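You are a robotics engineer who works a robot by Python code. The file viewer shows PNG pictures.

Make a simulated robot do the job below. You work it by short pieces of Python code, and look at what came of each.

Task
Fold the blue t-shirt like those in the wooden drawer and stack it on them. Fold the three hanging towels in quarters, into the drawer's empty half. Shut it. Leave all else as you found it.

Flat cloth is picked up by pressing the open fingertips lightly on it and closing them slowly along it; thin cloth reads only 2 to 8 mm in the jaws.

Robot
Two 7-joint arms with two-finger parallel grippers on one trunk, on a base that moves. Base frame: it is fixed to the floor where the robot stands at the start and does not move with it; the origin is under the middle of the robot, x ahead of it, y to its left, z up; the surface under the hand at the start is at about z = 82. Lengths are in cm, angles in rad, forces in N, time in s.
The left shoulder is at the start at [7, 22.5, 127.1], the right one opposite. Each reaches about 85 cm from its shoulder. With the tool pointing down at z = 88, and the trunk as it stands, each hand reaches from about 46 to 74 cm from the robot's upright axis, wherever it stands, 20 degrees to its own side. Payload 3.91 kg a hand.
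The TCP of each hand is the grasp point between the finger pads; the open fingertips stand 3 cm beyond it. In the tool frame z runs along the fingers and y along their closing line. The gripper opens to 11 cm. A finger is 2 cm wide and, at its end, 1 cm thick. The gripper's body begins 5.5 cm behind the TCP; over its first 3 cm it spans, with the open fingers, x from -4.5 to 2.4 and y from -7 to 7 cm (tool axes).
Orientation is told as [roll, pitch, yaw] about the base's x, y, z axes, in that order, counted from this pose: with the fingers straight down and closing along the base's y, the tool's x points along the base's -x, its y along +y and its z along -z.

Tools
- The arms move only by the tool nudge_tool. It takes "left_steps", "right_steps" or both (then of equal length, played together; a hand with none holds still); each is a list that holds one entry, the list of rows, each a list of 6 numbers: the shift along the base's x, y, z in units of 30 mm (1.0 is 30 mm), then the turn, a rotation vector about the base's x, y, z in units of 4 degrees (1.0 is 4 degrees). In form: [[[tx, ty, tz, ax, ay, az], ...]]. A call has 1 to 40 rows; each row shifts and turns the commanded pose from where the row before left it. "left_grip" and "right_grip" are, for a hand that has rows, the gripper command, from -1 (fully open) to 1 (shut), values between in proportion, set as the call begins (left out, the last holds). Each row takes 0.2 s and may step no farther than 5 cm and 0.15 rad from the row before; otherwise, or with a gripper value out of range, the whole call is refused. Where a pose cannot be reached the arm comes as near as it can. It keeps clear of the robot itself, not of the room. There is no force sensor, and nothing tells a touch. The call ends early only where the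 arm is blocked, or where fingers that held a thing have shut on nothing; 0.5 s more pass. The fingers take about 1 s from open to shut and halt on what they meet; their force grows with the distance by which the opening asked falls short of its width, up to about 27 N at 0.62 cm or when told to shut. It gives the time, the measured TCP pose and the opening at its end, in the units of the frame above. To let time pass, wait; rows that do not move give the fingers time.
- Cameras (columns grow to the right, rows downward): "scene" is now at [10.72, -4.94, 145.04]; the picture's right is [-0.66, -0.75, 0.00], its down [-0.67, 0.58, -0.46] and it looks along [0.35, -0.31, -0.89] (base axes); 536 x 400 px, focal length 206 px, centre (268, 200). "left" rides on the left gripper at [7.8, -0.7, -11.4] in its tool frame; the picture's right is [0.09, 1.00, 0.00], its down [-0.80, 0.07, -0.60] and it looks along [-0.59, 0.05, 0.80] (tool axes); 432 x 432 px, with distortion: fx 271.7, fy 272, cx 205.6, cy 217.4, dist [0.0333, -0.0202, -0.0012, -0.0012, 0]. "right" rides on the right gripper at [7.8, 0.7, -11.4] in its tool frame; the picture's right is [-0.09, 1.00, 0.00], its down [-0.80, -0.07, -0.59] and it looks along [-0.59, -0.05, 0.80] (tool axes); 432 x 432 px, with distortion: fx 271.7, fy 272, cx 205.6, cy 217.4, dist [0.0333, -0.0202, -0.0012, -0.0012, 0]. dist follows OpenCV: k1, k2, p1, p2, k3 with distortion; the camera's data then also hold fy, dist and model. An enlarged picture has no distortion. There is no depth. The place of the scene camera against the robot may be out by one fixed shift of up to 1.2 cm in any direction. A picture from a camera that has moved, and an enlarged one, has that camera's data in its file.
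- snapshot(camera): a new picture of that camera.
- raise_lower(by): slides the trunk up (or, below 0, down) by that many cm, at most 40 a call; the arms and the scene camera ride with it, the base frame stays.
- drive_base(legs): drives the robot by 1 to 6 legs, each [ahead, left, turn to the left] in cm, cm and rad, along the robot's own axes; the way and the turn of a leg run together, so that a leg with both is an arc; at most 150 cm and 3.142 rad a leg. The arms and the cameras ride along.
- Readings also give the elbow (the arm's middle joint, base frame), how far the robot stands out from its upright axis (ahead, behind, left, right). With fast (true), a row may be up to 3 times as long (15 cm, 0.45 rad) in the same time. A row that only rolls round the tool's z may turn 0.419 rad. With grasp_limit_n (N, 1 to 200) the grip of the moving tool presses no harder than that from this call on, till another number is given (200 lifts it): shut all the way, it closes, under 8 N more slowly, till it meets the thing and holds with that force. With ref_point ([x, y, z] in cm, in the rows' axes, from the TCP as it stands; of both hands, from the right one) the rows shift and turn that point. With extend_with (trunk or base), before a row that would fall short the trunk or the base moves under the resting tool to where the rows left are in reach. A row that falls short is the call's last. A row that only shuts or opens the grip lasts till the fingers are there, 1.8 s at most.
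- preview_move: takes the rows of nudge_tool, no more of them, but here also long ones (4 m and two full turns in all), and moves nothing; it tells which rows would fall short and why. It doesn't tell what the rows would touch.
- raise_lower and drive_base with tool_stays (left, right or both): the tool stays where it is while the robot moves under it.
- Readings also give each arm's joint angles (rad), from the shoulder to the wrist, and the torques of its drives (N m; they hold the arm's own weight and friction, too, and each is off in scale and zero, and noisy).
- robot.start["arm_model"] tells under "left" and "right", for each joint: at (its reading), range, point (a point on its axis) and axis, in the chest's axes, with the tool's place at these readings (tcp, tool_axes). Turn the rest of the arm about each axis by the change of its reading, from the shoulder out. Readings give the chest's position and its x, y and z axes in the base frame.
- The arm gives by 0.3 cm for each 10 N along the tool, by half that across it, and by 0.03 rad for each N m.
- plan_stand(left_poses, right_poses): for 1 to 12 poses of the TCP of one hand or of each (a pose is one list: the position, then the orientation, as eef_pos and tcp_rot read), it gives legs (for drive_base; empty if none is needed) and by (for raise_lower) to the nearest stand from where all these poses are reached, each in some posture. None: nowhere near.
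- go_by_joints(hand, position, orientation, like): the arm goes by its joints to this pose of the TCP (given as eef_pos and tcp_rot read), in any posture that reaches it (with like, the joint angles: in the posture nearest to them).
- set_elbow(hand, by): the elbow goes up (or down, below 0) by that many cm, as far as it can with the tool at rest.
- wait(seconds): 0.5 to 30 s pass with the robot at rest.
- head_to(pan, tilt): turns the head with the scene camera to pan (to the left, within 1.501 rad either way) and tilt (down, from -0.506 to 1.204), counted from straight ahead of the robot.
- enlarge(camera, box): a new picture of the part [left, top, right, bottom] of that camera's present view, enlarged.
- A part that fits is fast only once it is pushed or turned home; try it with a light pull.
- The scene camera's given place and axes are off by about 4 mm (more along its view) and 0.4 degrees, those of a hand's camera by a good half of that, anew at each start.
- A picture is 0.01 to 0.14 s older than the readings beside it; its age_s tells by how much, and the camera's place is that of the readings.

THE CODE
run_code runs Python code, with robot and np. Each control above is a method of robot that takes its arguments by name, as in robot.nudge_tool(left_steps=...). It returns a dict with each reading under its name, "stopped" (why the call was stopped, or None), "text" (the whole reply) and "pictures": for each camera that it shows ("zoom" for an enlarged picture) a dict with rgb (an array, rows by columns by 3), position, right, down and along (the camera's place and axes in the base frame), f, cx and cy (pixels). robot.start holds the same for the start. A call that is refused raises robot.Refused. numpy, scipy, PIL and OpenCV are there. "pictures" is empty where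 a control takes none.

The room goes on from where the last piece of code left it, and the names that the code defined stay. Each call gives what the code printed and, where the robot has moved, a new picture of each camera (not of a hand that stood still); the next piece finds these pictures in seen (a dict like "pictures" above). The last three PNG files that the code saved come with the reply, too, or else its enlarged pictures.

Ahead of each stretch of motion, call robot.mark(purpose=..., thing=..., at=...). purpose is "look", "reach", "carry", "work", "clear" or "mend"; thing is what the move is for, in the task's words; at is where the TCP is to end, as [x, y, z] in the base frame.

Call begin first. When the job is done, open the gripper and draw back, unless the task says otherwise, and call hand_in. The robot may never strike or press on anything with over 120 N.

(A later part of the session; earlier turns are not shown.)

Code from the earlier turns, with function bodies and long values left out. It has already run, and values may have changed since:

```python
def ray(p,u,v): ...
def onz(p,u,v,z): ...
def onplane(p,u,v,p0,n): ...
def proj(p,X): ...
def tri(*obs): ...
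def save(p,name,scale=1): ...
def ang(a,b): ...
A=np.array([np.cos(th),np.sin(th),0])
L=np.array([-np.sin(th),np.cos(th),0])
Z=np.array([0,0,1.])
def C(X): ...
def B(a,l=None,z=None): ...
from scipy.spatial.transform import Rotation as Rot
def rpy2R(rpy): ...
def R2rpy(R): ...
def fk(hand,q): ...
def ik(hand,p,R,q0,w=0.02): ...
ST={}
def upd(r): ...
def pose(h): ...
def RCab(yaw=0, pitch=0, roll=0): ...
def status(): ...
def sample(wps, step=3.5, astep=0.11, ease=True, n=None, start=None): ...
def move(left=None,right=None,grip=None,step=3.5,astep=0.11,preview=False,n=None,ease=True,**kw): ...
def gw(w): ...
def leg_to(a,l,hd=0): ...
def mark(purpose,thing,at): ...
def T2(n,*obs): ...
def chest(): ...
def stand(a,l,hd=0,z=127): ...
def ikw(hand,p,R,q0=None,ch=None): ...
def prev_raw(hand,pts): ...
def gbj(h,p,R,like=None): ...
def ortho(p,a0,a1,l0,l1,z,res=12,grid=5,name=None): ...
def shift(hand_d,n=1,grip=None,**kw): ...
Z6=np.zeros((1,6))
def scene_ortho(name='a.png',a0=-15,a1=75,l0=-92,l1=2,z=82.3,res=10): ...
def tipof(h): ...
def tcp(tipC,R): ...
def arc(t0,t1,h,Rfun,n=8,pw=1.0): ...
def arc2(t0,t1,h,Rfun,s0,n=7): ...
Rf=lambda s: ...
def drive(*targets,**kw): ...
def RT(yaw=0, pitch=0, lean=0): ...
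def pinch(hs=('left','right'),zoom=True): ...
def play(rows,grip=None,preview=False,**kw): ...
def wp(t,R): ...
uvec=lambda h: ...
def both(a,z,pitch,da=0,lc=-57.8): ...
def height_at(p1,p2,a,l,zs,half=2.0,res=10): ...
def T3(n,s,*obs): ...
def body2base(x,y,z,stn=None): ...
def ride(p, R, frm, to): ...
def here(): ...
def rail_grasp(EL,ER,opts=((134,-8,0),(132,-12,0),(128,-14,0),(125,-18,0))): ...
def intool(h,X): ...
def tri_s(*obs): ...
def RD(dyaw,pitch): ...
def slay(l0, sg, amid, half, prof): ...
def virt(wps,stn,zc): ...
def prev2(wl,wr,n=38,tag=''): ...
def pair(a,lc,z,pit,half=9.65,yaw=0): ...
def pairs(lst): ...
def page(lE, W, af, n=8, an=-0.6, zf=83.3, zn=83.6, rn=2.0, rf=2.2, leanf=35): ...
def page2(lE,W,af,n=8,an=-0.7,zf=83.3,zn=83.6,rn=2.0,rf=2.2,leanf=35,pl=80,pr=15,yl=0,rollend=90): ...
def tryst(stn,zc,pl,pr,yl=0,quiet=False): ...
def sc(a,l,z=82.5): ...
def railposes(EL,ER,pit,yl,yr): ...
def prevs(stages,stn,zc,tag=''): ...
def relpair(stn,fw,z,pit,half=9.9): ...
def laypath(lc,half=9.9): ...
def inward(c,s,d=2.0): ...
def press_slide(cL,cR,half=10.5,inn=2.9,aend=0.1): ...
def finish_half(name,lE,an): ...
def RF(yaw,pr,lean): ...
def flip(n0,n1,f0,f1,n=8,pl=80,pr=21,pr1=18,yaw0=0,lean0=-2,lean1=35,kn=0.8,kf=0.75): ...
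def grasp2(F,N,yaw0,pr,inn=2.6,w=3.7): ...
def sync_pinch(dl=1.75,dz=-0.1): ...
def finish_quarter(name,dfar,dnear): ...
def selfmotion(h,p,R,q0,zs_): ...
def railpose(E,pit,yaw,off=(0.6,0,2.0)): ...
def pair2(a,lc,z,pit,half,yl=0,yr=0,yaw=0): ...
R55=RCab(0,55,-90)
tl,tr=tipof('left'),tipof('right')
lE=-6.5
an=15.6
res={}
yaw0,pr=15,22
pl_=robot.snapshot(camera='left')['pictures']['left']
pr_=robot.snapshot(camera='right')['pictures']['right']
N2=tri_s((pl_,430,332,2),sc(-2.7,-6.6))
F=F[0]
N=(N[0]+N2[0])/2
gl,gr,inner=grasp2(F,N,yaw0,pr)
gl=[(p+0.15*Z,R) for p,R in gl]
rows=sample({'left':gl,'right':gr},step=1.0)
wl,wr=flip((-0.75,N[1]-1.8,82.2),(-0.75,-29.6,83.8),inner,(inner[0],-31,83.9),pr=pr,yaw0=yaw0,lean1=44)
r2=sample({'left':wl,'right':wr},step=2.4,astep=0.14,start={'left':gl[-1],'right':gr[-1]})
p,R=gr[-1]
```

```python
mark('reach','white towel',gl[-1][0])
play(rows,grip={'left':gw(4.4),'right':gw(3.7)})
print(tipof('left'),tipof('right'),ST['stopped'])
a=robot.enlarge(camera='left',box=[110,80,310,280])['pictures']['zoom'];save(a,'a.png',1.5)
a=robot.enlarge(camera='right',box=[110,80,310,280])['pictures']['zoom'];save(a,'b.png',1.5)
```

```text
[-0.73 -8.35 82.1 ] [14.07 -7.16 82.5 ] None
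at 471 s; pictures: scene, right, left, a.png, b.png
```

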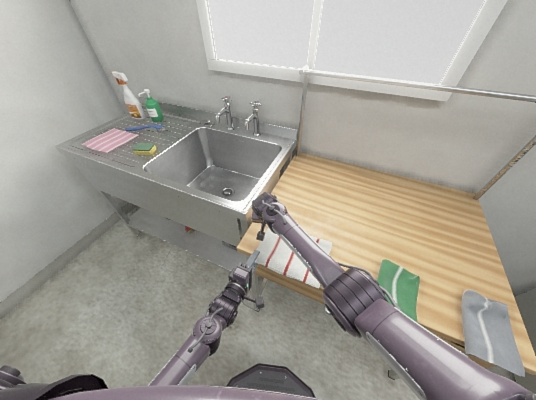

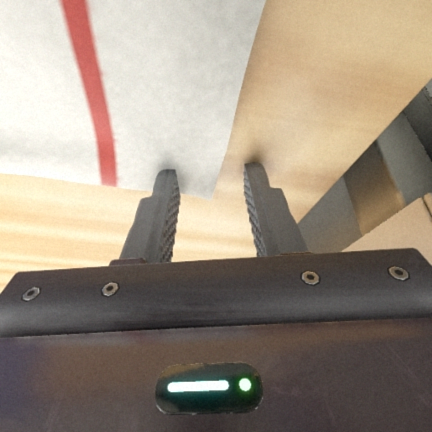

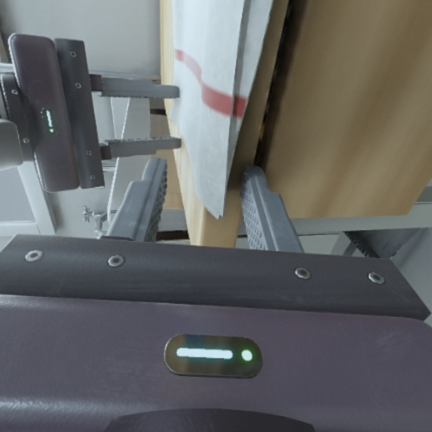

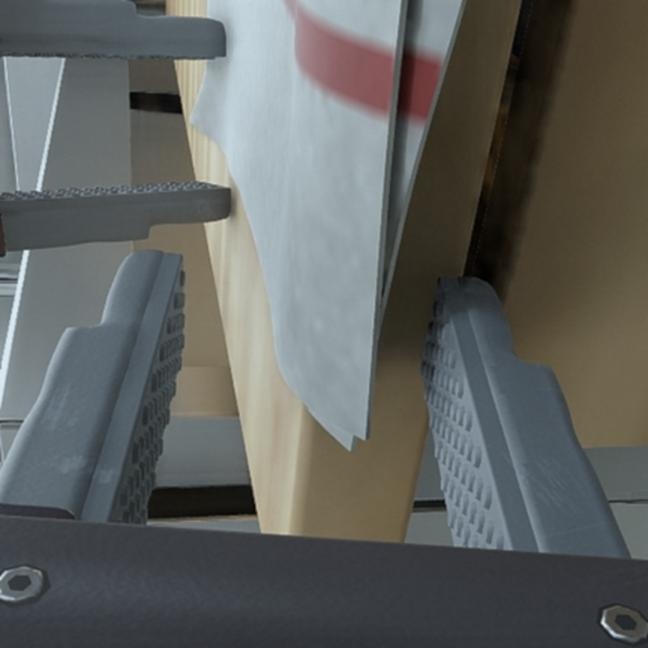

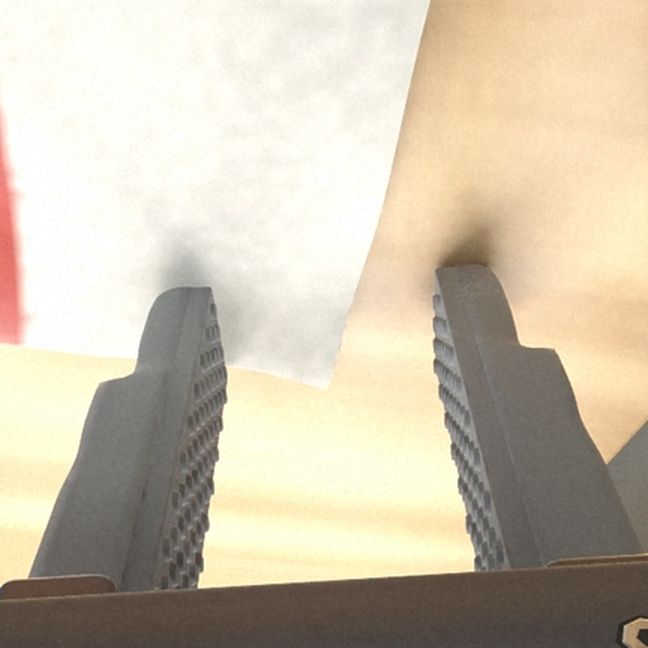

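```python
mark('work','white towel',pose('right')[0]-1.7*L)
sync_pinch(1.75,-0.08)
play({'left':Z6,'right':Z6},grip={'left':1,'right':1},grasp_limit_n=20)
print(tipof('left'),tipof('right'),ST['left_width'],ST['right_width'])
a=robot.enlarge(camera='left',box=[110,40,310,240])['pictures']['zoom'];save(a,'a.png',1.5)
a=robot.enlarge(camera='right',box=[110,60,310,260])['pictures']['zoom'];save(a,'b.png',1.5)
zz=scene_ortho('c.png',-10,25,-38,5,82.5,res=18)
```

```text
[-0.76 -8.39 82.1 ] [14.56 -8.83 82.56] 1.39 1.12
[-0.82 -8.38 82.23] [14.53 -8.76 82.61] 0.27 0.24
at 474 s; pictures: scene, right, left, a.png, b.png, c.png
```

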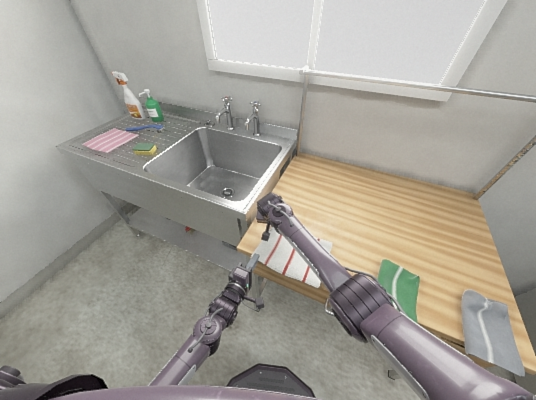

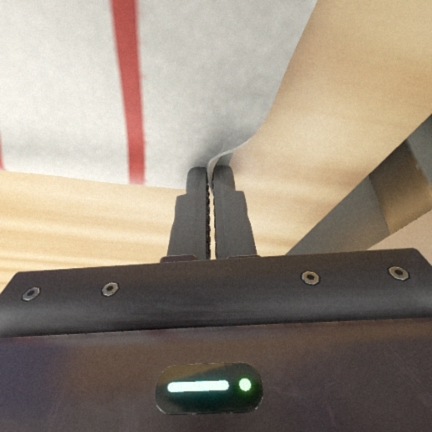

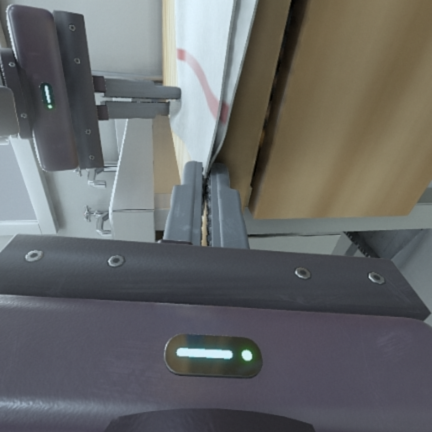

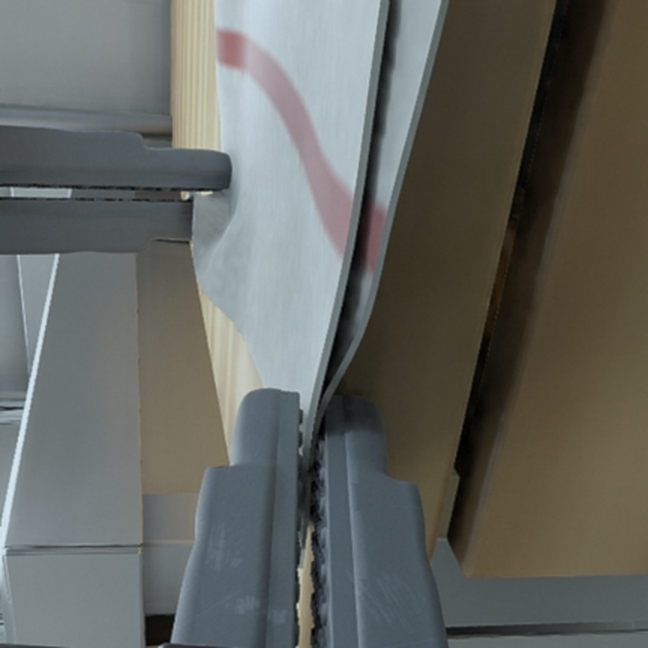

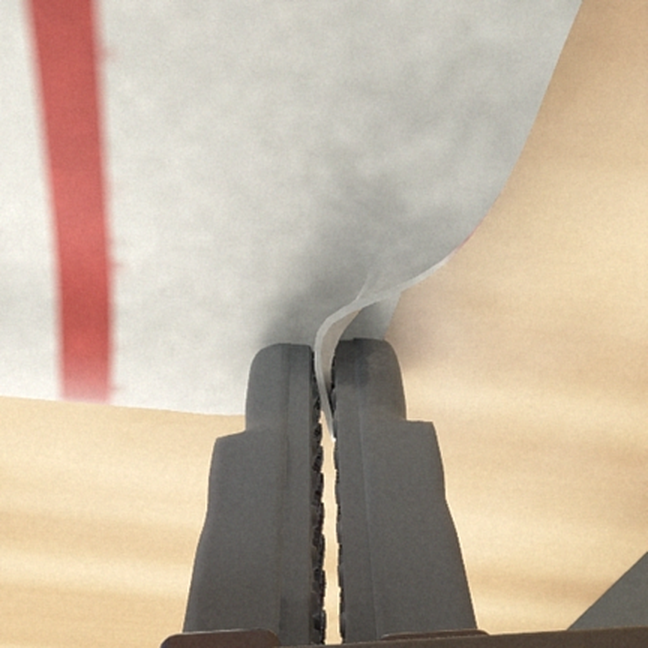

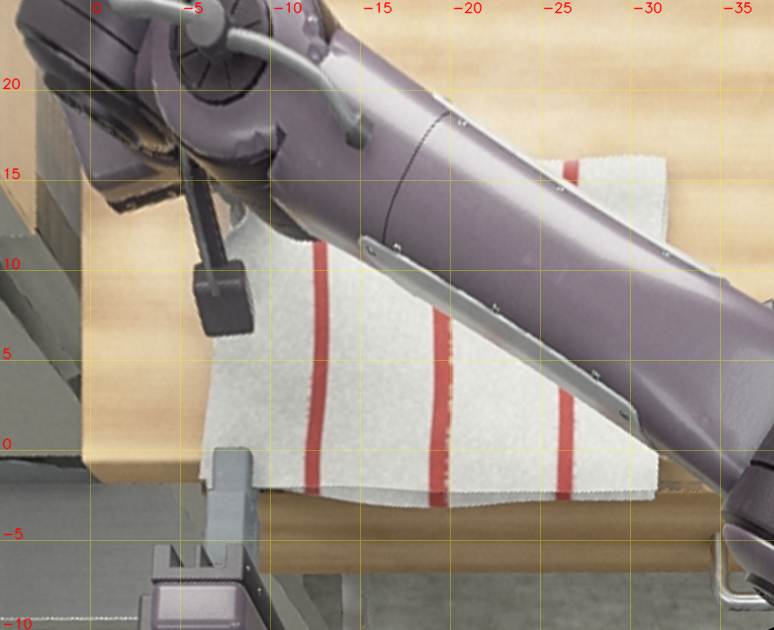

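```python
n0=tipof('left');f0=tipof('right')
wl,wr=flip(n0,(-0.8,-29.2,84.0),f0,(14.6,-30.9,84.2),pr=pr,yaw0=yaw0,lean1=46)
rows=sample({'left':wl[1:],'right':wr[1:]},step=2.0,astep=0.13)
t=play(rows,preview=True)['text']
if 'every row' in t:
    mark('work','white towel',wl[-1][0])
    play(rows,grip={'left':1,'right':1},grasp_limit_n=200)
    status();print(tipof('left'),tipof('right'))
    zz=scene_ortho('a.png',-10,25,-52,-9,83,res=18)
    a=robot.enlarge(camera='left',box=[90,0,330,240])['pictures']['zoom'];save(a,'b.png',1.5)
    pr_=robot.snapshot(camera='right')['pictures']['right'];save(pr_,'c.png',2)
```

```text
every row is in reach
left C [ -3.64 -29.19  84.41] z-ax [ 0.99  0.   -0.17] y-ax [0.17 0.   0.99] w 0.27 q [ 0.04  0.09 -1.3   1.31  0.93 -0.02 -1.26] elb [-45.41  -7.89 100.  ]
right C [ 13.64 -33.11  85.78] z-ax [ 0.3   0.68 -0.66] y-ax [0.   0.7  0.72] w 0.2 q [ 0.18  0.23  0.16  1.35 -1.1  -0.56  1.4 ] elb [-23.35 -56.13 101.7 ]
base [-46.23 -32.82] hd 18.7 chest z 130.03 t 481.6 stopped None
[ -0.68 -29.18  83.91] [ 14.55 -31.06  83.79]
at 482 s; pictures: scene, right, left, a.png, b.png, c.png
```

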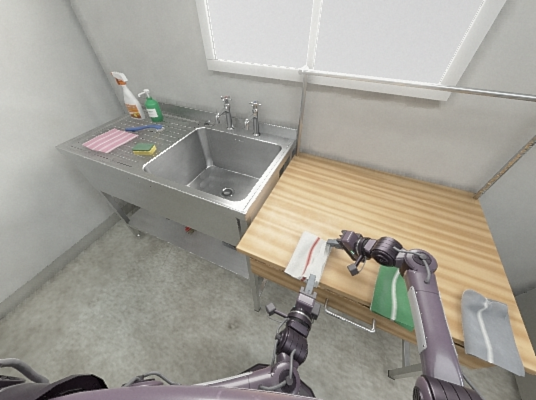

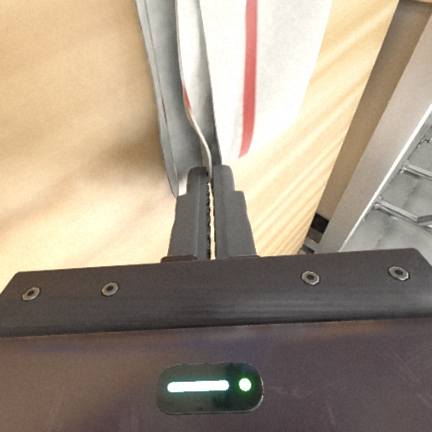

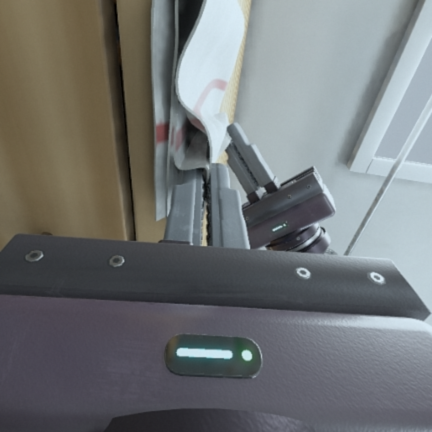

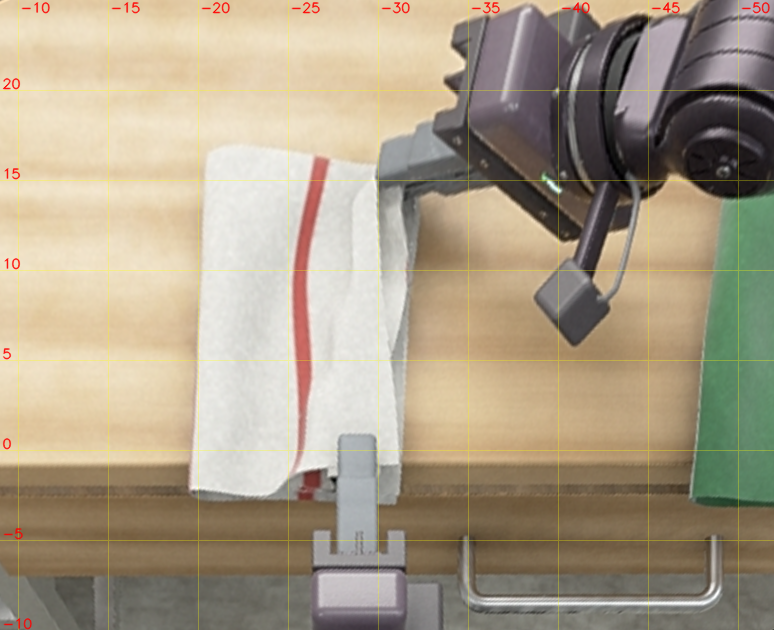

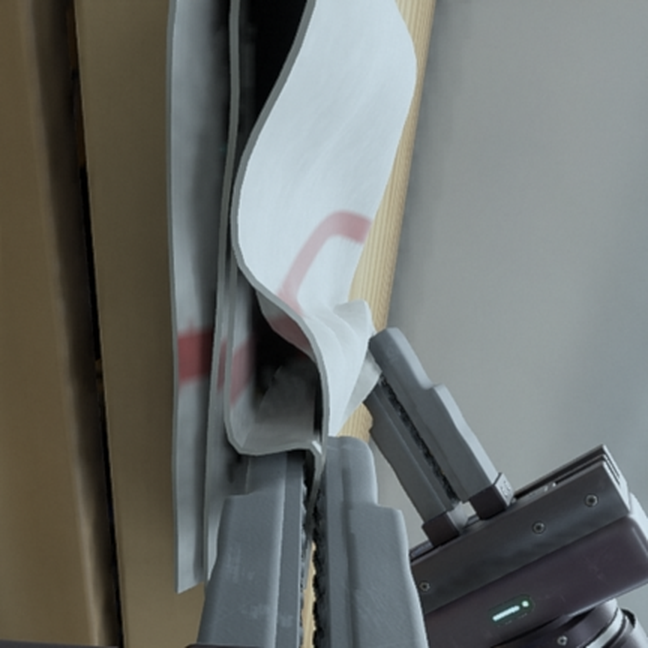

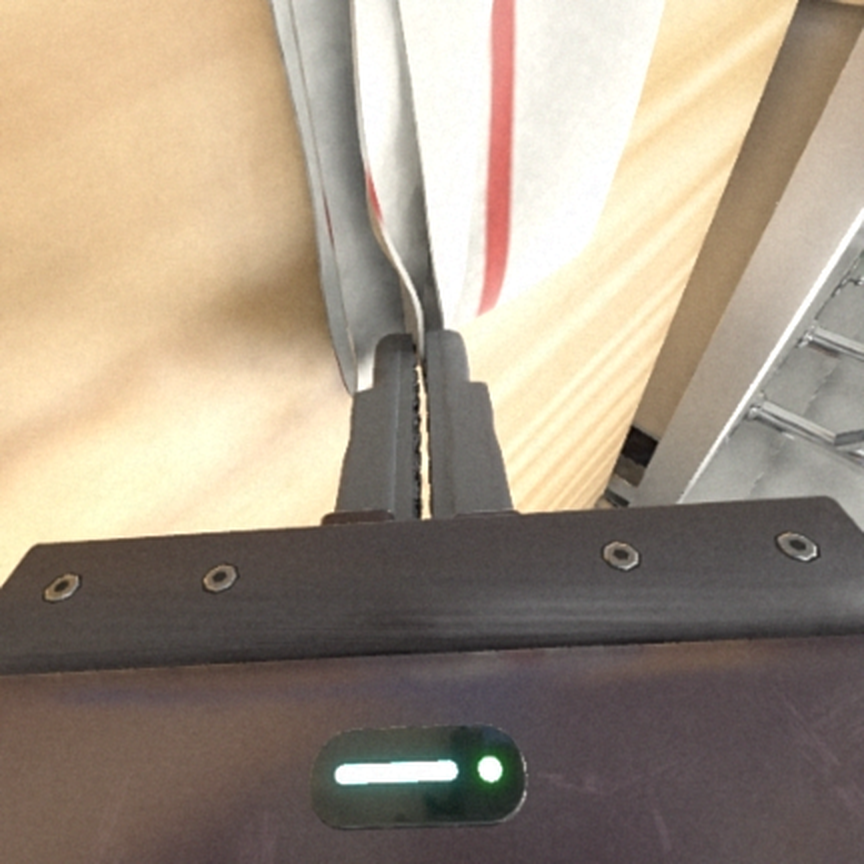

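```python
tl,tr=tipof('left'),tipof('right')
gl=[wp((-3.5,tl[1],83.9),RCab(0,80,90)),wp((-7.5,tl[1]+0.5,84.8),RCab(0,78,84))]
gr=[wp((tr[0],tr[1]-2.1,84.9),RT(0,18,46)),wp((tr[0]-0.4,tr[1]-3.0,88.8),RT(0,20,38))]
rows=sample({'left':gl,'right':gr},step=1.6,astep=0.08)
if 'every row' in play(rows,preview=True)['text']:
    mark('clear','white towel',gr[-1][0])
    play({'left':Z6,'right':Z6},grip={'left':gw(1.4),'right':gw(1.3)})
    play(rows)
zz=scene_ortho('a.png',-10,25,-90,-10,83,res=12)
pl_=robot.snapshot(camera='left')['pictures']['left'];save(pl_,'b.png',2)
pr_=robot.snapshot(camera='right')['pictures']['right'];save(pr_,'c.png',2)
```

```text
every row is in reach
at 484 s; pictures: scene, right, left, a.png, b.png, c.png
```

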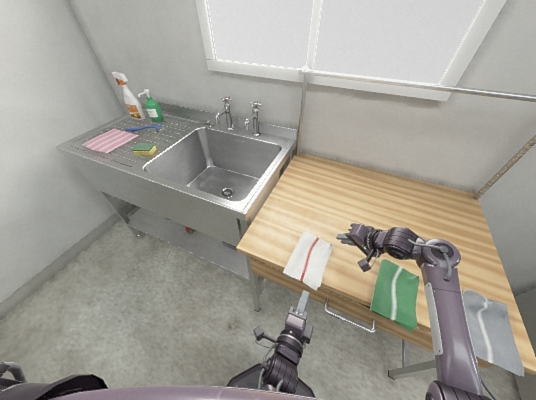

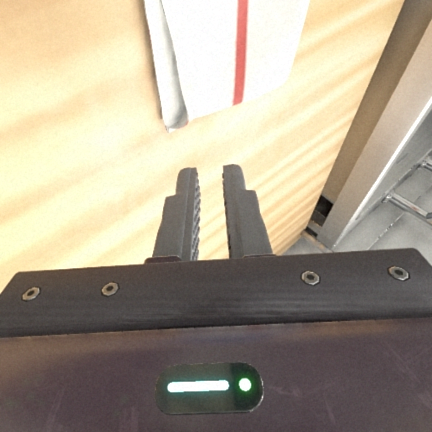

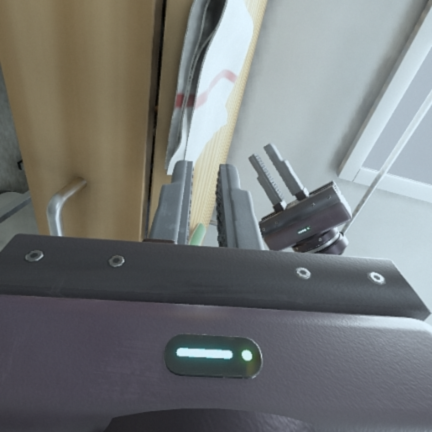

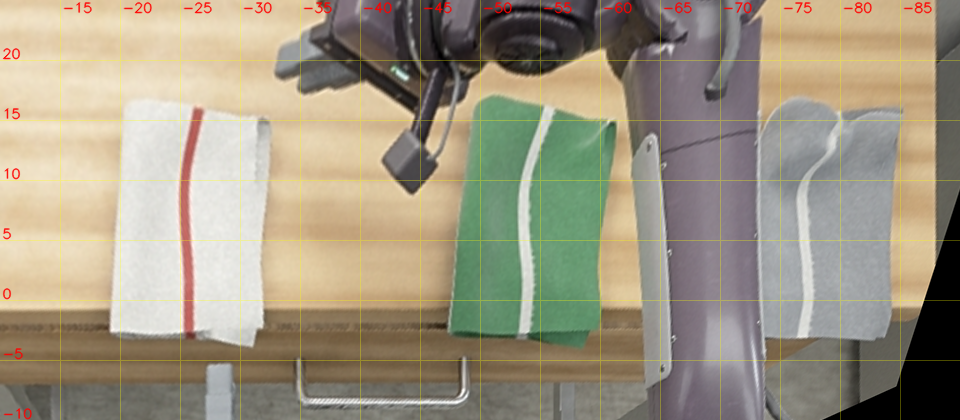

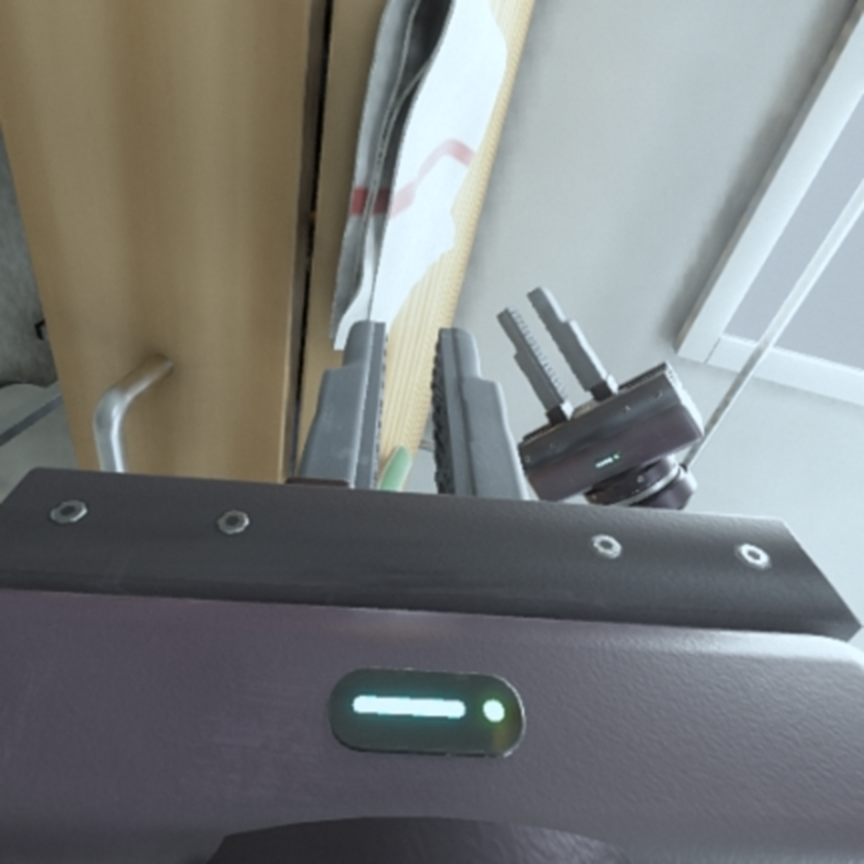

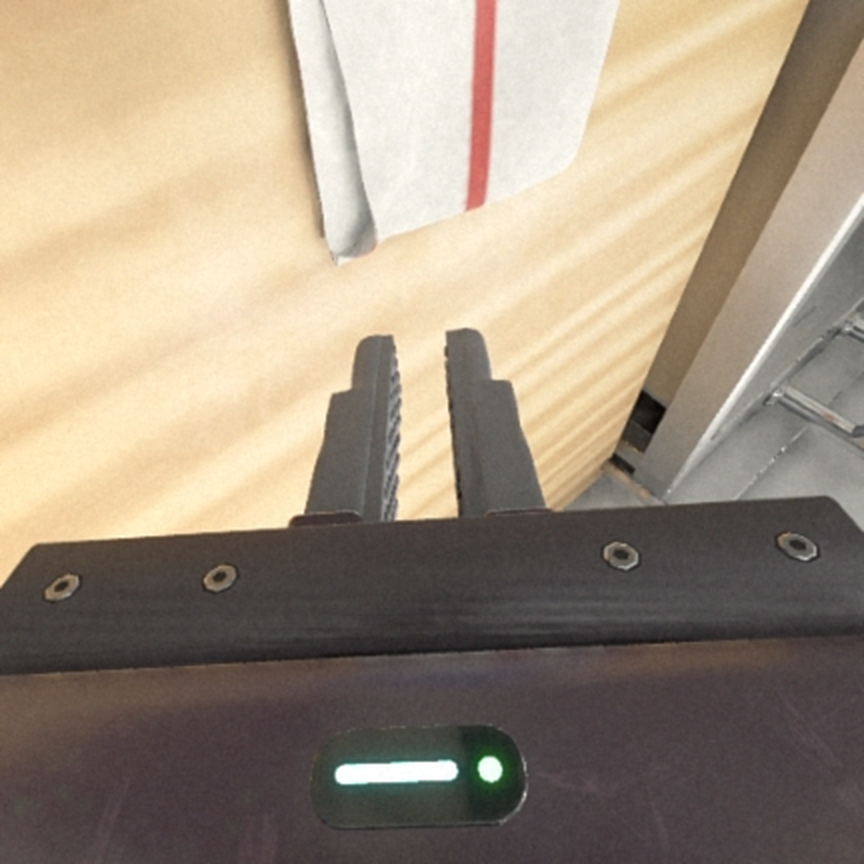

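```python
def prevh(h,wps,stn,zc,tag='',n=40):
    S=sample({h:virt(wps,stn,zc)},step=4.5,astep=0.14,ease=False)[h]
    k=int(np.ceil(len(S)/n));out=[]
    for i in range(0,len(S),k):
        c=S[i:i+k];Rr=Rot.identity()
        for r_ in c: Rr=Rot.from_rotvec(np.radians(r_[3:]*4))*Rr
        out.append(np.concatenate([c[:,:3].sum(0),np.degrees(Rr.as_rotvec())/4]))
    return np.array(out)
def W(a,l,z,pit,yaw=0): return wp((a,l,z),RCab(yaw,pit,-90))
def laydown(lc): return [W(-5,lc,90,35),W(-6.5,lc,84,35),W(-13,lc,75.5,37),W(-18.5,lc,69.8,38)]
def cross(ac): return [W(ac,-12,92,26,90),W(ac,-13,84,26,90),W(ac,-19.5,76,27,90),W(ac,-25.5,70.5,28,90)]
def relW(stn,f,l,z,pit,yaw=0):
    c,s=np.cos(np.radians(stn[2])),np.sin(np.radians(stn[2]))
    return W(stn[0]+f*c-l*s,stn[1]+f*s+l*c,z,pit,stn[2]+yaw)
for stn in [(-62,-48,30),(-60,-44,22),(-58,-40,15)]:
  for zc in (130,122):
    hL=relW(stn,46,10,101,40);hR=relW(stn,46,-24,101,40)
    pre=[relW(stn,46,-2,92,70)];pre=[wp(C(pre[0][0]+3*pre[0][1][:,2]),RCab(stn[2],70,0))]
    wl=pre+[hL]+laydown(-15.3)+[W(-14,-22,80,60),W(-7,-25.5,82.6,80),W(-0.8,-25.5,82.1,80),W(-6,-28,100,38)]+laydown(-29.8)
    prev2(virt(wl,stn,zc),virt([hR]*len(wl),stn,zc),n=40,tag='L '+str((stn,zc)))
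    wr=[hR,hR,W(-24,-30,100,30,60)]+cross(-28)
    away=relW(stn,36,38,100,40)
    prev2(virt(pre+[away]*(len(wr)-1),stn,zc),virt(wr,stn,zc),n=40,tag='R '+str((stn,zc)))
```

```text
L ((-62, -48, 30), 130) 39 left hand would fall short: row 16, 17, 18, 19, 20, 21 (row 16: the arm would meet the robot's body; short by 2.3 cm and 0.209 rad
R ((-62, -48, 30), 130) 26 left hand would fall short: row 15, 16, 17, 18, 19, 20, 21, 22, 23, 24, 25, 26 (row 15: joint 4 at its end ; short by 7.1 cm and 0.227 rad
L ((-62, -48, 30), 122) 39 left hand would fall short: row 12, 13, 14, 15, 16, 17, 18, 19, 20, 21, 22, 23, 34 (row 12: the arm would meet the robot's body; short by 2.2 cm and 0.192 rad
R ((-62, -48, 30), 122) 26 left hand would fall short: row 11, 12, 13, 14, 15, 16, 17, 18, 19, 20, 21, 22, 23, 24, 25, 26 (row 11: the arm would meet the robot's body; short by 3.3 cm and 0.175 rad | right hand would fall short: row 24, 25 (row 24: the arm would meet the other arm; short by 2.3 cm and 0.0 rad
L ((-60, -44, 22), 130) 37 left hand would fall short: row 15, 16, 17, 18, 19, 20 (row 15: the arm would meet the robot's body; short by 1.7 cm and 0.14 rad
R ((-60, -44, 22), 130) 27 left hand would fall short: row 15, 16, 17, 18, 19, 20, 21, 22, 23, 24, 25, 26, 27 (row 15: joint 4 at its end ; short by 7.0 cm and 0.227 rad
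L ((-60, -44, 22), 122) 37 left hand would fall short: row 11, 12, 13, 14, 15, 16, 17, 18, 19, 20, 21, 22 (row 11: the arm would meet the robot's body; short by 1.0 cm and 0.105 rad
R ((-60, -44, 22), 122) 27 left hand would fall short: row 11, 12, 13, 14, 15, 16, 17, 18, 19, 20, 21, 22, 23, 24, 25, 26, 27 (row 11: the arm would meet the robot's body; short by 3.3 cm and 0.175 rad | right hand would fall short: row 25 (row 25: the arm would meet the other arm; short by 6.7 cm and 0.0 rad
L ((-58, -40, 15), 130) 35 left hand would fall short: row 14, 15, 16, 17, 18, 19 (row 14: the arm would meet the robot's body; short by 0.7 cm and 0.052 rad
R ((-58, -40, 15), 130) 27 left hand would fall short: row 14, 15, 16, 17, 18, 19, 20, 21, 22, 23, 24, 25, 26, 27 (row 14: joint 4 at its end ; short by 1.0 cm and 0.035 rad
L ((-58, -40, 15), 122) 35 left hand would fall short: row 11, 12, 13, 14, 15, 16, 17, 18, 19, 20 (row 11: the arm would meet the robot's body; short by 2.1 cm and 0.227 rad
R ((-58, -40, 15), 122) 27 left hand would fall short: row 11, 12, 13, 14, 15, 16, 17, 18, 19, 20, 21, 22, 23, 24, 25, 26, 27 (row 11: the arm would meet the robot's body; short by 4.8 cm and 0.244 rad | right hand would fall short: row 19, 20, 21, 22, 23, 24, 25 (row 19: joint 4, 5 at its end ; short by 8.3 cm and 0.209 rad
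at 484 s; pictures: scene
```

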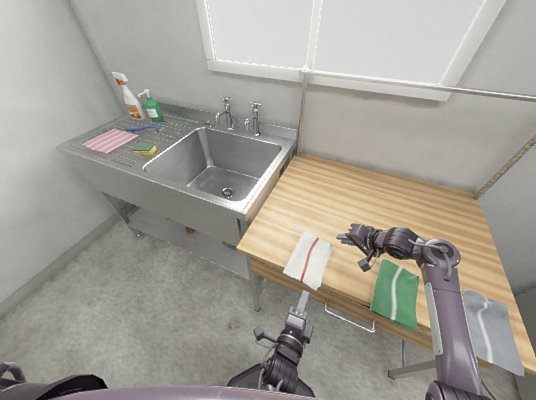

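```python
def laydown(lc): return [W(-5,lc,92,42),W(-6.5,lc,84,37),W(-13,lc,75.5,37),W(-18.5,lc,69.8,38)]
for stn in [(-62,-48,30),(-64,-44,22),(-60,-42,18),(-66,-50,28)]:
  for zc in (130,):
    hL=relW(stn,55,10,102,55);hR=relW(stn,55,-22,102,55)
    pre=[relW(stn,50,-2,92,70)];pre=[wp(C(pre[0][0]+3*pre[0][1][:,2]),RCab(stn[2],70,0))]
    wl=pre+[hL]+laydown(-15.3)+[W(-14,-22,80,60),W(-7,-25.5,82.6,80),W(-0.8,-25.5,82.1,80),W(-5,-28,100,50)]+laydown(-29.8)
    prev2(virt(wl,stn,zc),virt([hR]*len(wl),stn,zc),n=40,tag='L '+str((stn,zc)))
    wr=[hR,hR,W(-20,-28,100,42,55)]+cross(-28)
    away=relW(stn,45,34,92,60)
    prev2(virt(pre+[away]*(len(wr)-1),stn,zc),virt(wr,stn,zc),n=40,tag='R '+str((stn,zc)))
```

```text
L ((-62, -48, 30), 130) 39 left hand would fall short: row 21 (row 21: the arm would meet the robot's body; short by 2.0 cm and 0.052 rad
R ((-62, -48, 30), 130) 26 every row is in reach
L ((-64, -44, 22), 130) 38 left hand would fall short: row 30 (row 30: the arm would meet the robot's body; short by 4.9 cm and 0.035 rad
R ((-64, -44, 22), 130) 26 every row is in reach
L ((-60, -42, 18), 130) 38 every row is in reach
R ((-60, -42, 18), 130) 27 every row is in reach
L ((-66, -50, 28), 130) 39 left hand would fall short: row 30 (row 30: the arm would meet the robot's body; short by 4.4 cm and 0.052 rad
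R ((-66, -50, 28), 130) 26 every row is in reach
at 484 s; pictures: scene
```

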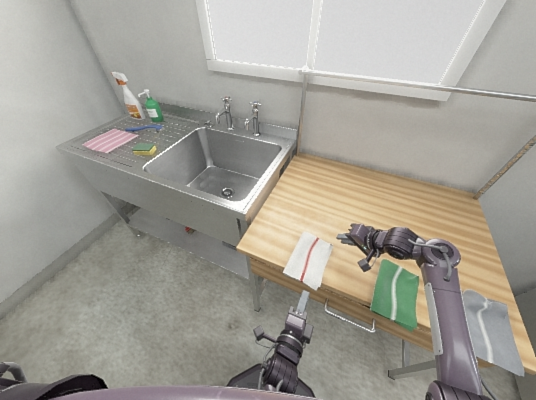

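```python
D2=(-60,-42,18)
RH=RCab(0,65,-90)
for D1 in [(-54,-62,0),(-55,-60,0),(-55,-66,5)]:
    h0=here()
    gH=B(-4.7,-43,72.5)
    preL=(gH-9*RH[:,2],RH);preR=W(-7,-77.5,93,68)
    mid=[(wp((-12,-20,84),RCab(8,72,10))),];
    tl=[wp((-11,-19,83),RCab(8,72,10)),ride(*preL,D1,h0)];tr=[wp((10,-35,93),RCab(10,42,-30)),ride(*preR,D1,h0)]
    wl=[(gH,RH),(gH-36.5*A,RH),(gH-39*A+1.8*L+1.6*Z,RCab(-12,58,-90)),(gH-39.5*A+2.5*L+7*Z,RCab(-12,58,-90)),W(-38,-44,86,58),W(-8,-53.5,83,78),W(-0.8,-53.5,82.1,80),W(-1,-53,92,68),relW(D1,55,10,102,55)]
    wr=[preR,preR,preR,preR,preR,W(-8,-77.5,83,78),W(-0.8,-77.5,82.1,80),W(-1,-78,92,68),relW(D1,55,-20,102,55)]
    prev2(tl+virt(wl[:5],D1,130),tr+virt(wr[:5],D1,130),n=40,tag=str(D1))
    prev2(tl+virt(wl,D1,130),tr+virt(wr,D1,130),n=40,tag=str(D1))
```

```text
(-54, -62, 0) 24 every row is in reach
(-54, -62, 0) 33 right hand would fall short: row 30, 31, 32, 33 (row 30: joint 3, 5 at its end ; short by 4.4 cm and 0.0 rad
(-55, -60, 0) 24 every row is in reach
(-55, -60, 0) 33 every row is in reach
(-55, -66, 5) 24 every row is in reach
(-55, -66, 5) 33 right hand would fall short: row 30, 31, 32, 33 (row 30: joint 3 at its end ; short by 2.3 cm and 0.0 rad
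at 484 s; pictures: scene
```

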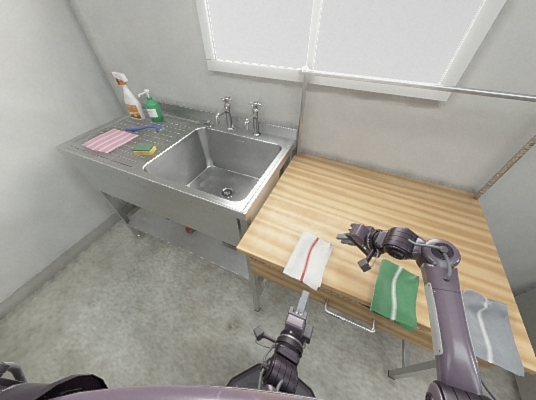

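```python
D1=(-55,-61,0);h0=here()
gH=B(-4.7,-43,72.5)
preL=(gH-9.5*RH[:,2],RH);preR=W(-6,-77.5,93,62)
pL0=ride(*preL,D1,h0);pR0=ride(*preR,D1,h0);print(C(pL0[0]+3*pL0[1][:,2]),C(pR0[0]+3*pR0[1][:,2]))
tl=[wp((-11,-22,85),RCab(6,72,35)),wp((-11.5,-10,81),RCab(13,68,-35)),pL0]
tr=[wp((12,-34,92),RCab(8,18,-25)),wp((8,-33,93),RCab(14,24,-80)),pR0]
rows=sample({'left':tl,'right':tr},step=4,astep=0.14);print(len(rows['left']))
ok='every row' in play(rows,preview=True)['text']
wl=[(gH,RH),(gH-36.5*A,RH),(gH-39*A+1.8*L+1.6*Z,RCab(-12,58,-90)),(gH-39.5*A+2.5*L+7*Z,RCab(-12,58,-90)),W(-38,-44,86,58),W(-8,-53.5,83,78),W(-0.8,-53.5,82.1,80),W(-1,-53,92,68),relW(D1,55,10,102,55)]
wr=[preR,preR,preR,preR,preR,W(-8,-77.5,83,78),W(-0.8,-77.5,82.1,80),W(-1,-78,92,68),relW(D1,55,-20,102,55)]
ok2=prev2(tl+virt(wl,D1,130),tr+virt(wr,D1,130),n=40,tag=str(D1))
```

```text
[-9.97 -1.5  75.25] [  5.47 -32.69  93.  ]
27
every row is in reach
(-55, -61, 0) 33 every row is in reach
at 484 s; pictures: scene
```

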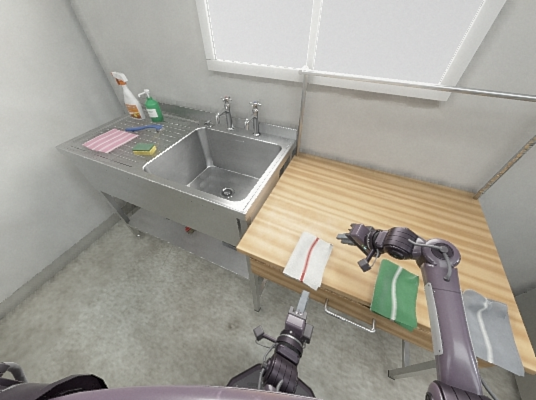

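```python
mark('reach','wooden drawer',gH)
drive(D1,tool_stays='left')
status()
zz=scene_ortho('a.png',-20,25,-90,-10,83,res=12)
```

```text
left C [-10.4  -28.67  85.43] z-ax [ 0.98  0.01 -0.21] y-ax [0.2  0.11 0.97] w 1.36 q [-0.14  0.98 -0.99  1.66  0.94 -0.09 -0.56] elb [-49.6  -14.75 112.1 ]
right C [  0.69 -82.78  91.08] z-ax [ 0.51  0.44 -0.74] y-ax [0.24 0.75 0.61] w 1.33 q [ 0.16  0.28  0.18  1.58 -1.22 -0.72  1.59] elb [-40.96 -92.49 102.1 ]
base [-54.82 -61.32] hd 0.5 chest z 130.13 t 490.7 stopped None
at 491 s; pictures: scene, right, a.png
```

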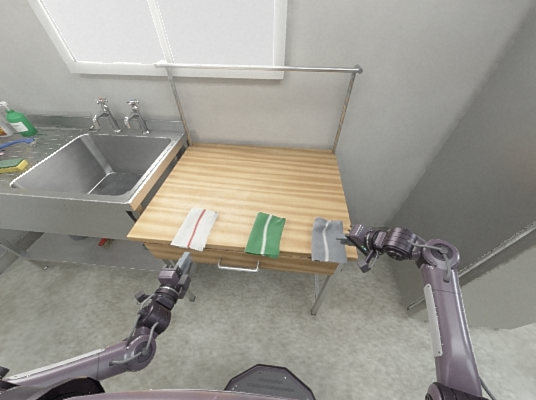

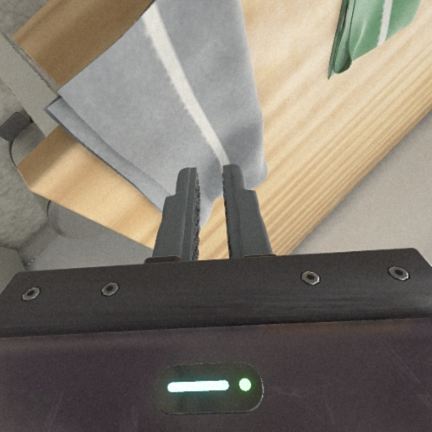

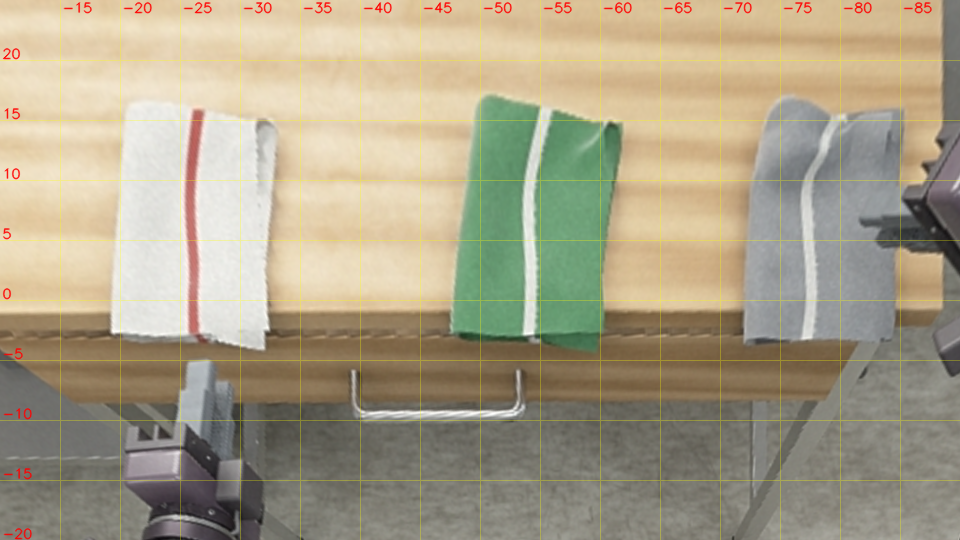

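```python
u,v=proj(zz,[B(-9.45,-46.5,83)])[0];print('bar',C(onz(zz,u,v,72.2)))
preL=(gH-7*RH[:,2],RH);preR=W(-6,-77.5,92,62)
tl=[wp((-10,-33,82),RCab(0,73,20)),wp((-10,-41,76.5),RCab(0,67,-65)),preL,(gH,RH)]
tr=[wp((0,-80,92),RCab(-4,20,-30)),wp((-3,-78,92),RCab(0,24,-85)),W(-5.5,-77.5,92,48),preR]
rows=sample({'left':tl,'right':tr},step=2.6,astep=0.14);print(len(rows['left']))
if 'every row' in play(rows,preview=True)['text']:
    mark('reach','wooden drawer',gH)
    play(rows,grip={'left':gw(4.5),'right':gw(5.6)})
    status()
    a=robot.enlarge(camera='left',box=[100,60,320,280])['pictures']['zoom'];save(a,'a.png',1.5)
```

```text
bar [ -4.48 -44.31  72.2 ]
29
every row is in reach
left C [ -4.99 -43.04  72.64] z-ax [ 0.91  0.   -0.42] y-ax [-0.42  0.   -0.91] w 4.49 q [-0.13  0.22 -0.51  1.22  0.42  0.02  1.94] elb [-49.95 -33.23 100.7 ]
right C [ -8.68 -77.64  93.48] z-ax [ 0.88  0.   -0.47] y-ax [-0.47  0.   -0.88] w 5.58 q [ 1.04  0.85 -2.21  2.05  1.16 -1.02 -0.63] elb [ -29.99 -105.2   118.7 ]
base [-54.83 -61.32] hd 0.5 chest z 130.21 t 497.1 stopped None
at 497 s; pictures: scene, right, left, a.png
```

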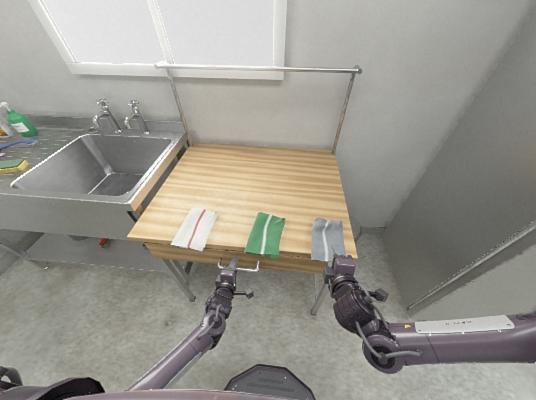

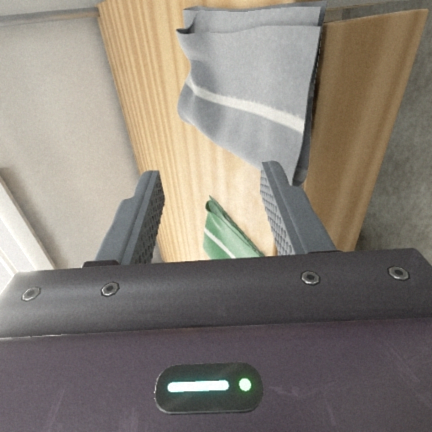

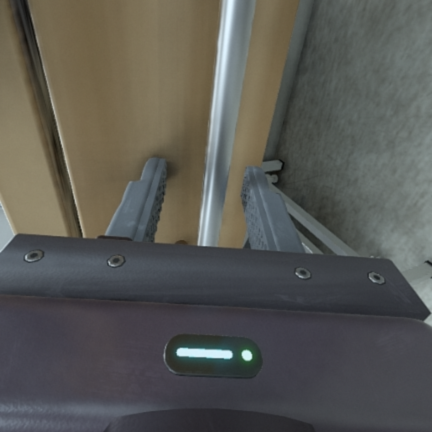

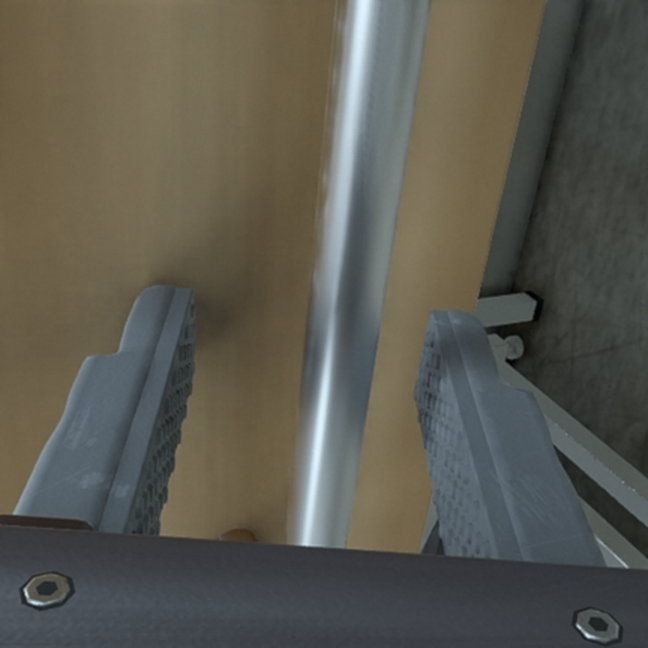

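```python
mark('work','wooden drawer',gH-38.3*A)
play({'left':Z6},grip={'left':1},grasp_limit_n=200)
print(ST['left_width'])
p,R=pose('left')
rows=sample({'left':[(p-38.0*A,R)]},step=2.4)
if ST['left_width']>0.5 and 'every row' in play(rows,preview=True)['text']:
    play(rows)
status()
```

```text
1.19
every row is in reach
left C [-41.08 -43.07  72.94] z-ax [ 0.92  0.   -0.4 ] y-ax [-0.4  -0.   -0.92] w 1.19 q [-0.89  0.3  -0.62  1.43  0.82  0.56  2.02] elb [-69.44 -31.06 110.6 ]
right C [ -8.54 -77.64  93.33] z-ax [ 0.88  0.   -0.47] y-ax [-0.47  0.   -0.88] w 5.58 q [ 1.04  0.85 -2.21  2.06  1.17 -1.02 -0.64] elb [ -29.99 -105.2   118.5 ]
base [-54.81 -61.32] hd 0.5 chest z 130.11 t 502.3 stopped None
at 502 s; pictures: scene, left
```

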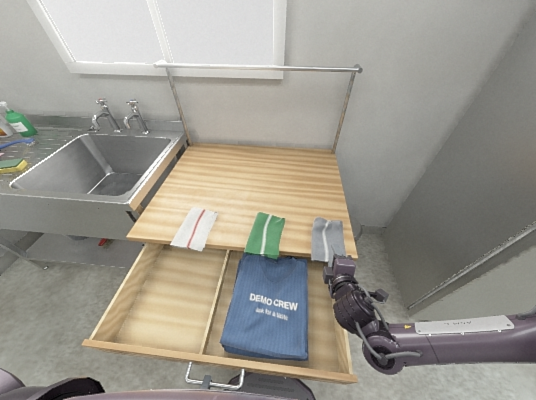

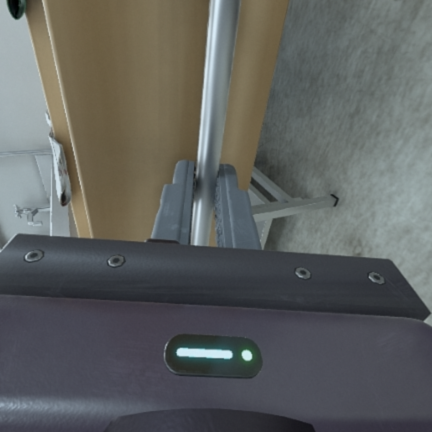

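```python
zd=robot.enlarge(camera='scene',box=[70,215,290,380])['pictures']['zoom'];save(zd,'a.png',2)
ortho(zd,-45,15,-45,2,77,res=14,name='b.png');ortho(zd,-45,15,-45,2,68,res=14,name='c.png')
```

```text
at 502 s; pictures: a.png, b.png, c.png
```

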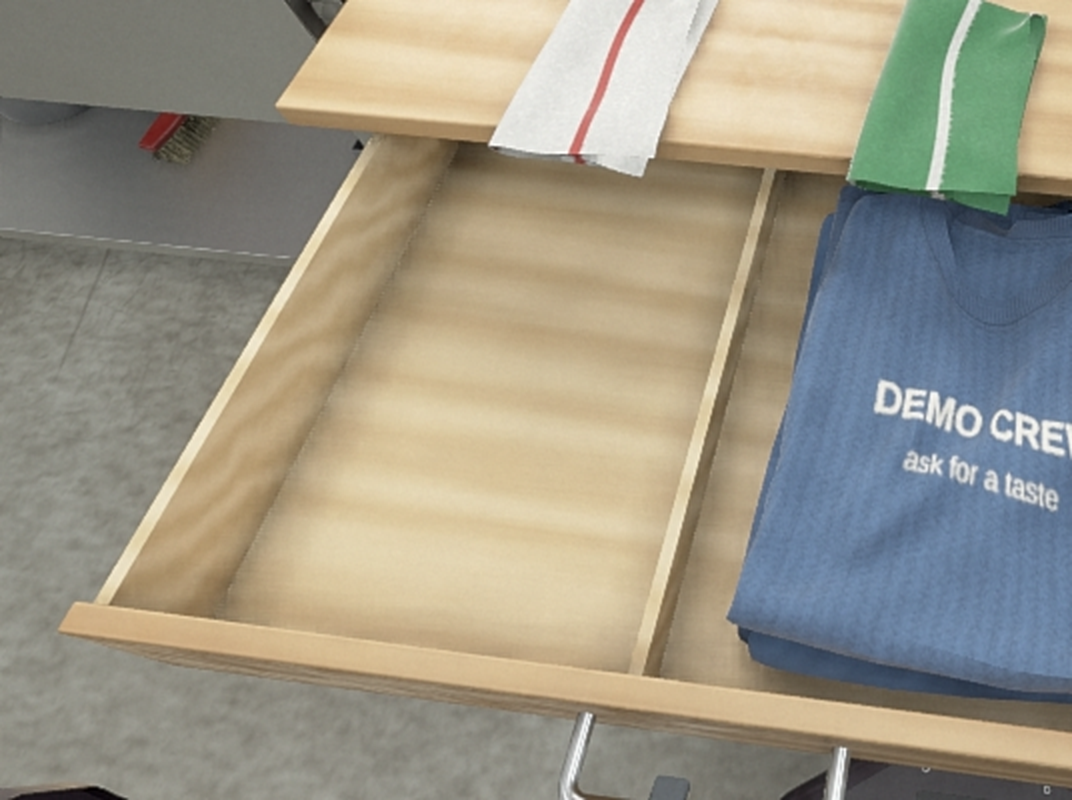

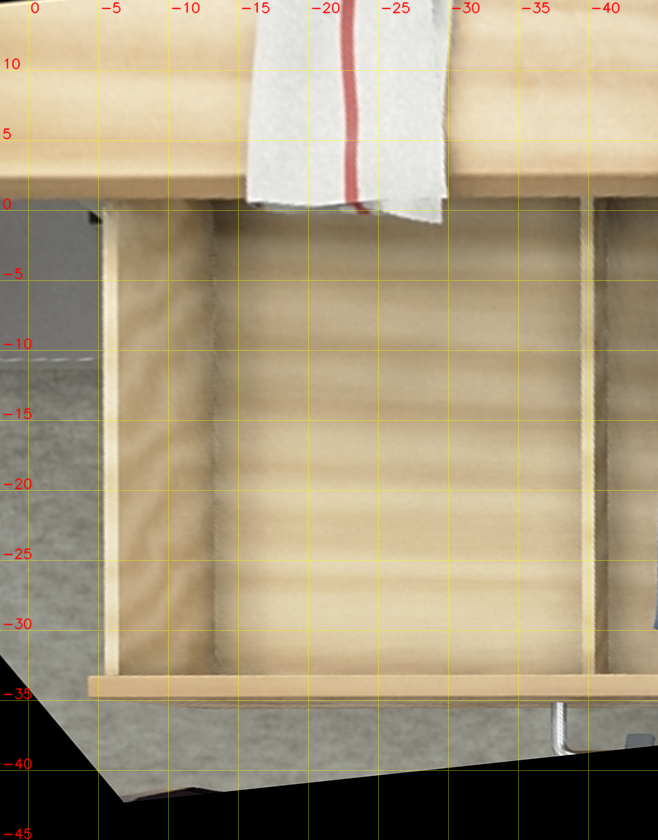

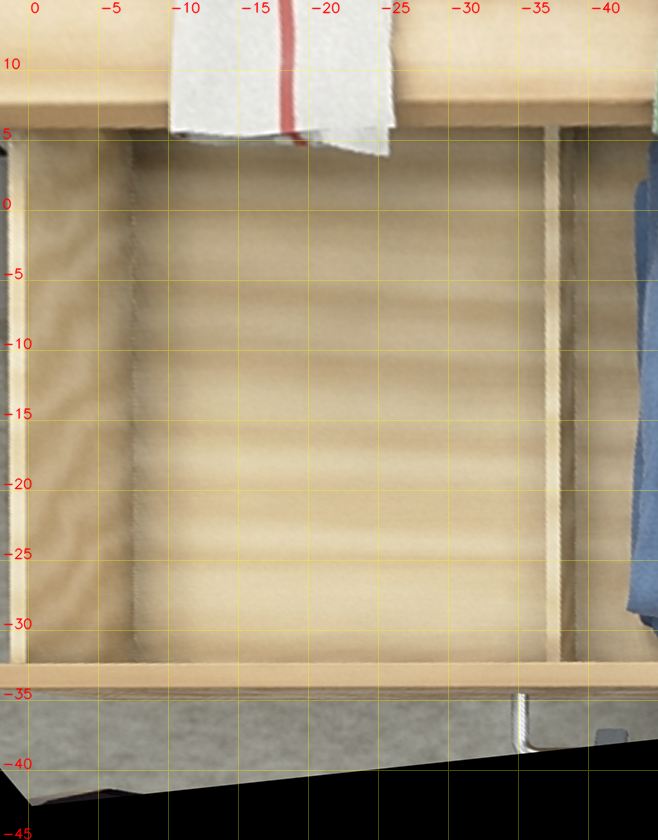

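```python
mark('work','wooden drawer',pose('left')[0]-3*A)
shift({'left':-3.0*A-0.2*Z},4)
status()
zd=robot.enlarge(camera='scene',box=[70,215,290,400])['pictures']['zoom']
ortho(zd,-48,15,-55,2,78.4,res=14,name='b.png');
```

```text
left C [-44.   -43.08  72.93] z-ax [ 0.92  0.   -0.39] y-ax [-0.39 -0.   -0.92] w 1.19 q [-0.93  0.27 -0.61  1.38  0.85  0.64  2.05] elb [-70.28 -31.88 111.3 ]
right C [ -8.56 -77.66  93.32] z-ax [ 0.88  0.   -0.47] y-ax [-0.47  0.   -0.88] w 5.58 q [ 1.04  0.85 -2.21  2.06  1.17 -1.02 -0.64] elb [ -29.99 -105.2   118.5 ]
base [-54.8  -61.32] hd 0.5 chest z 130.11 t 503.6 stopped None
at 504 s; pictures: scene, left, b.png
```

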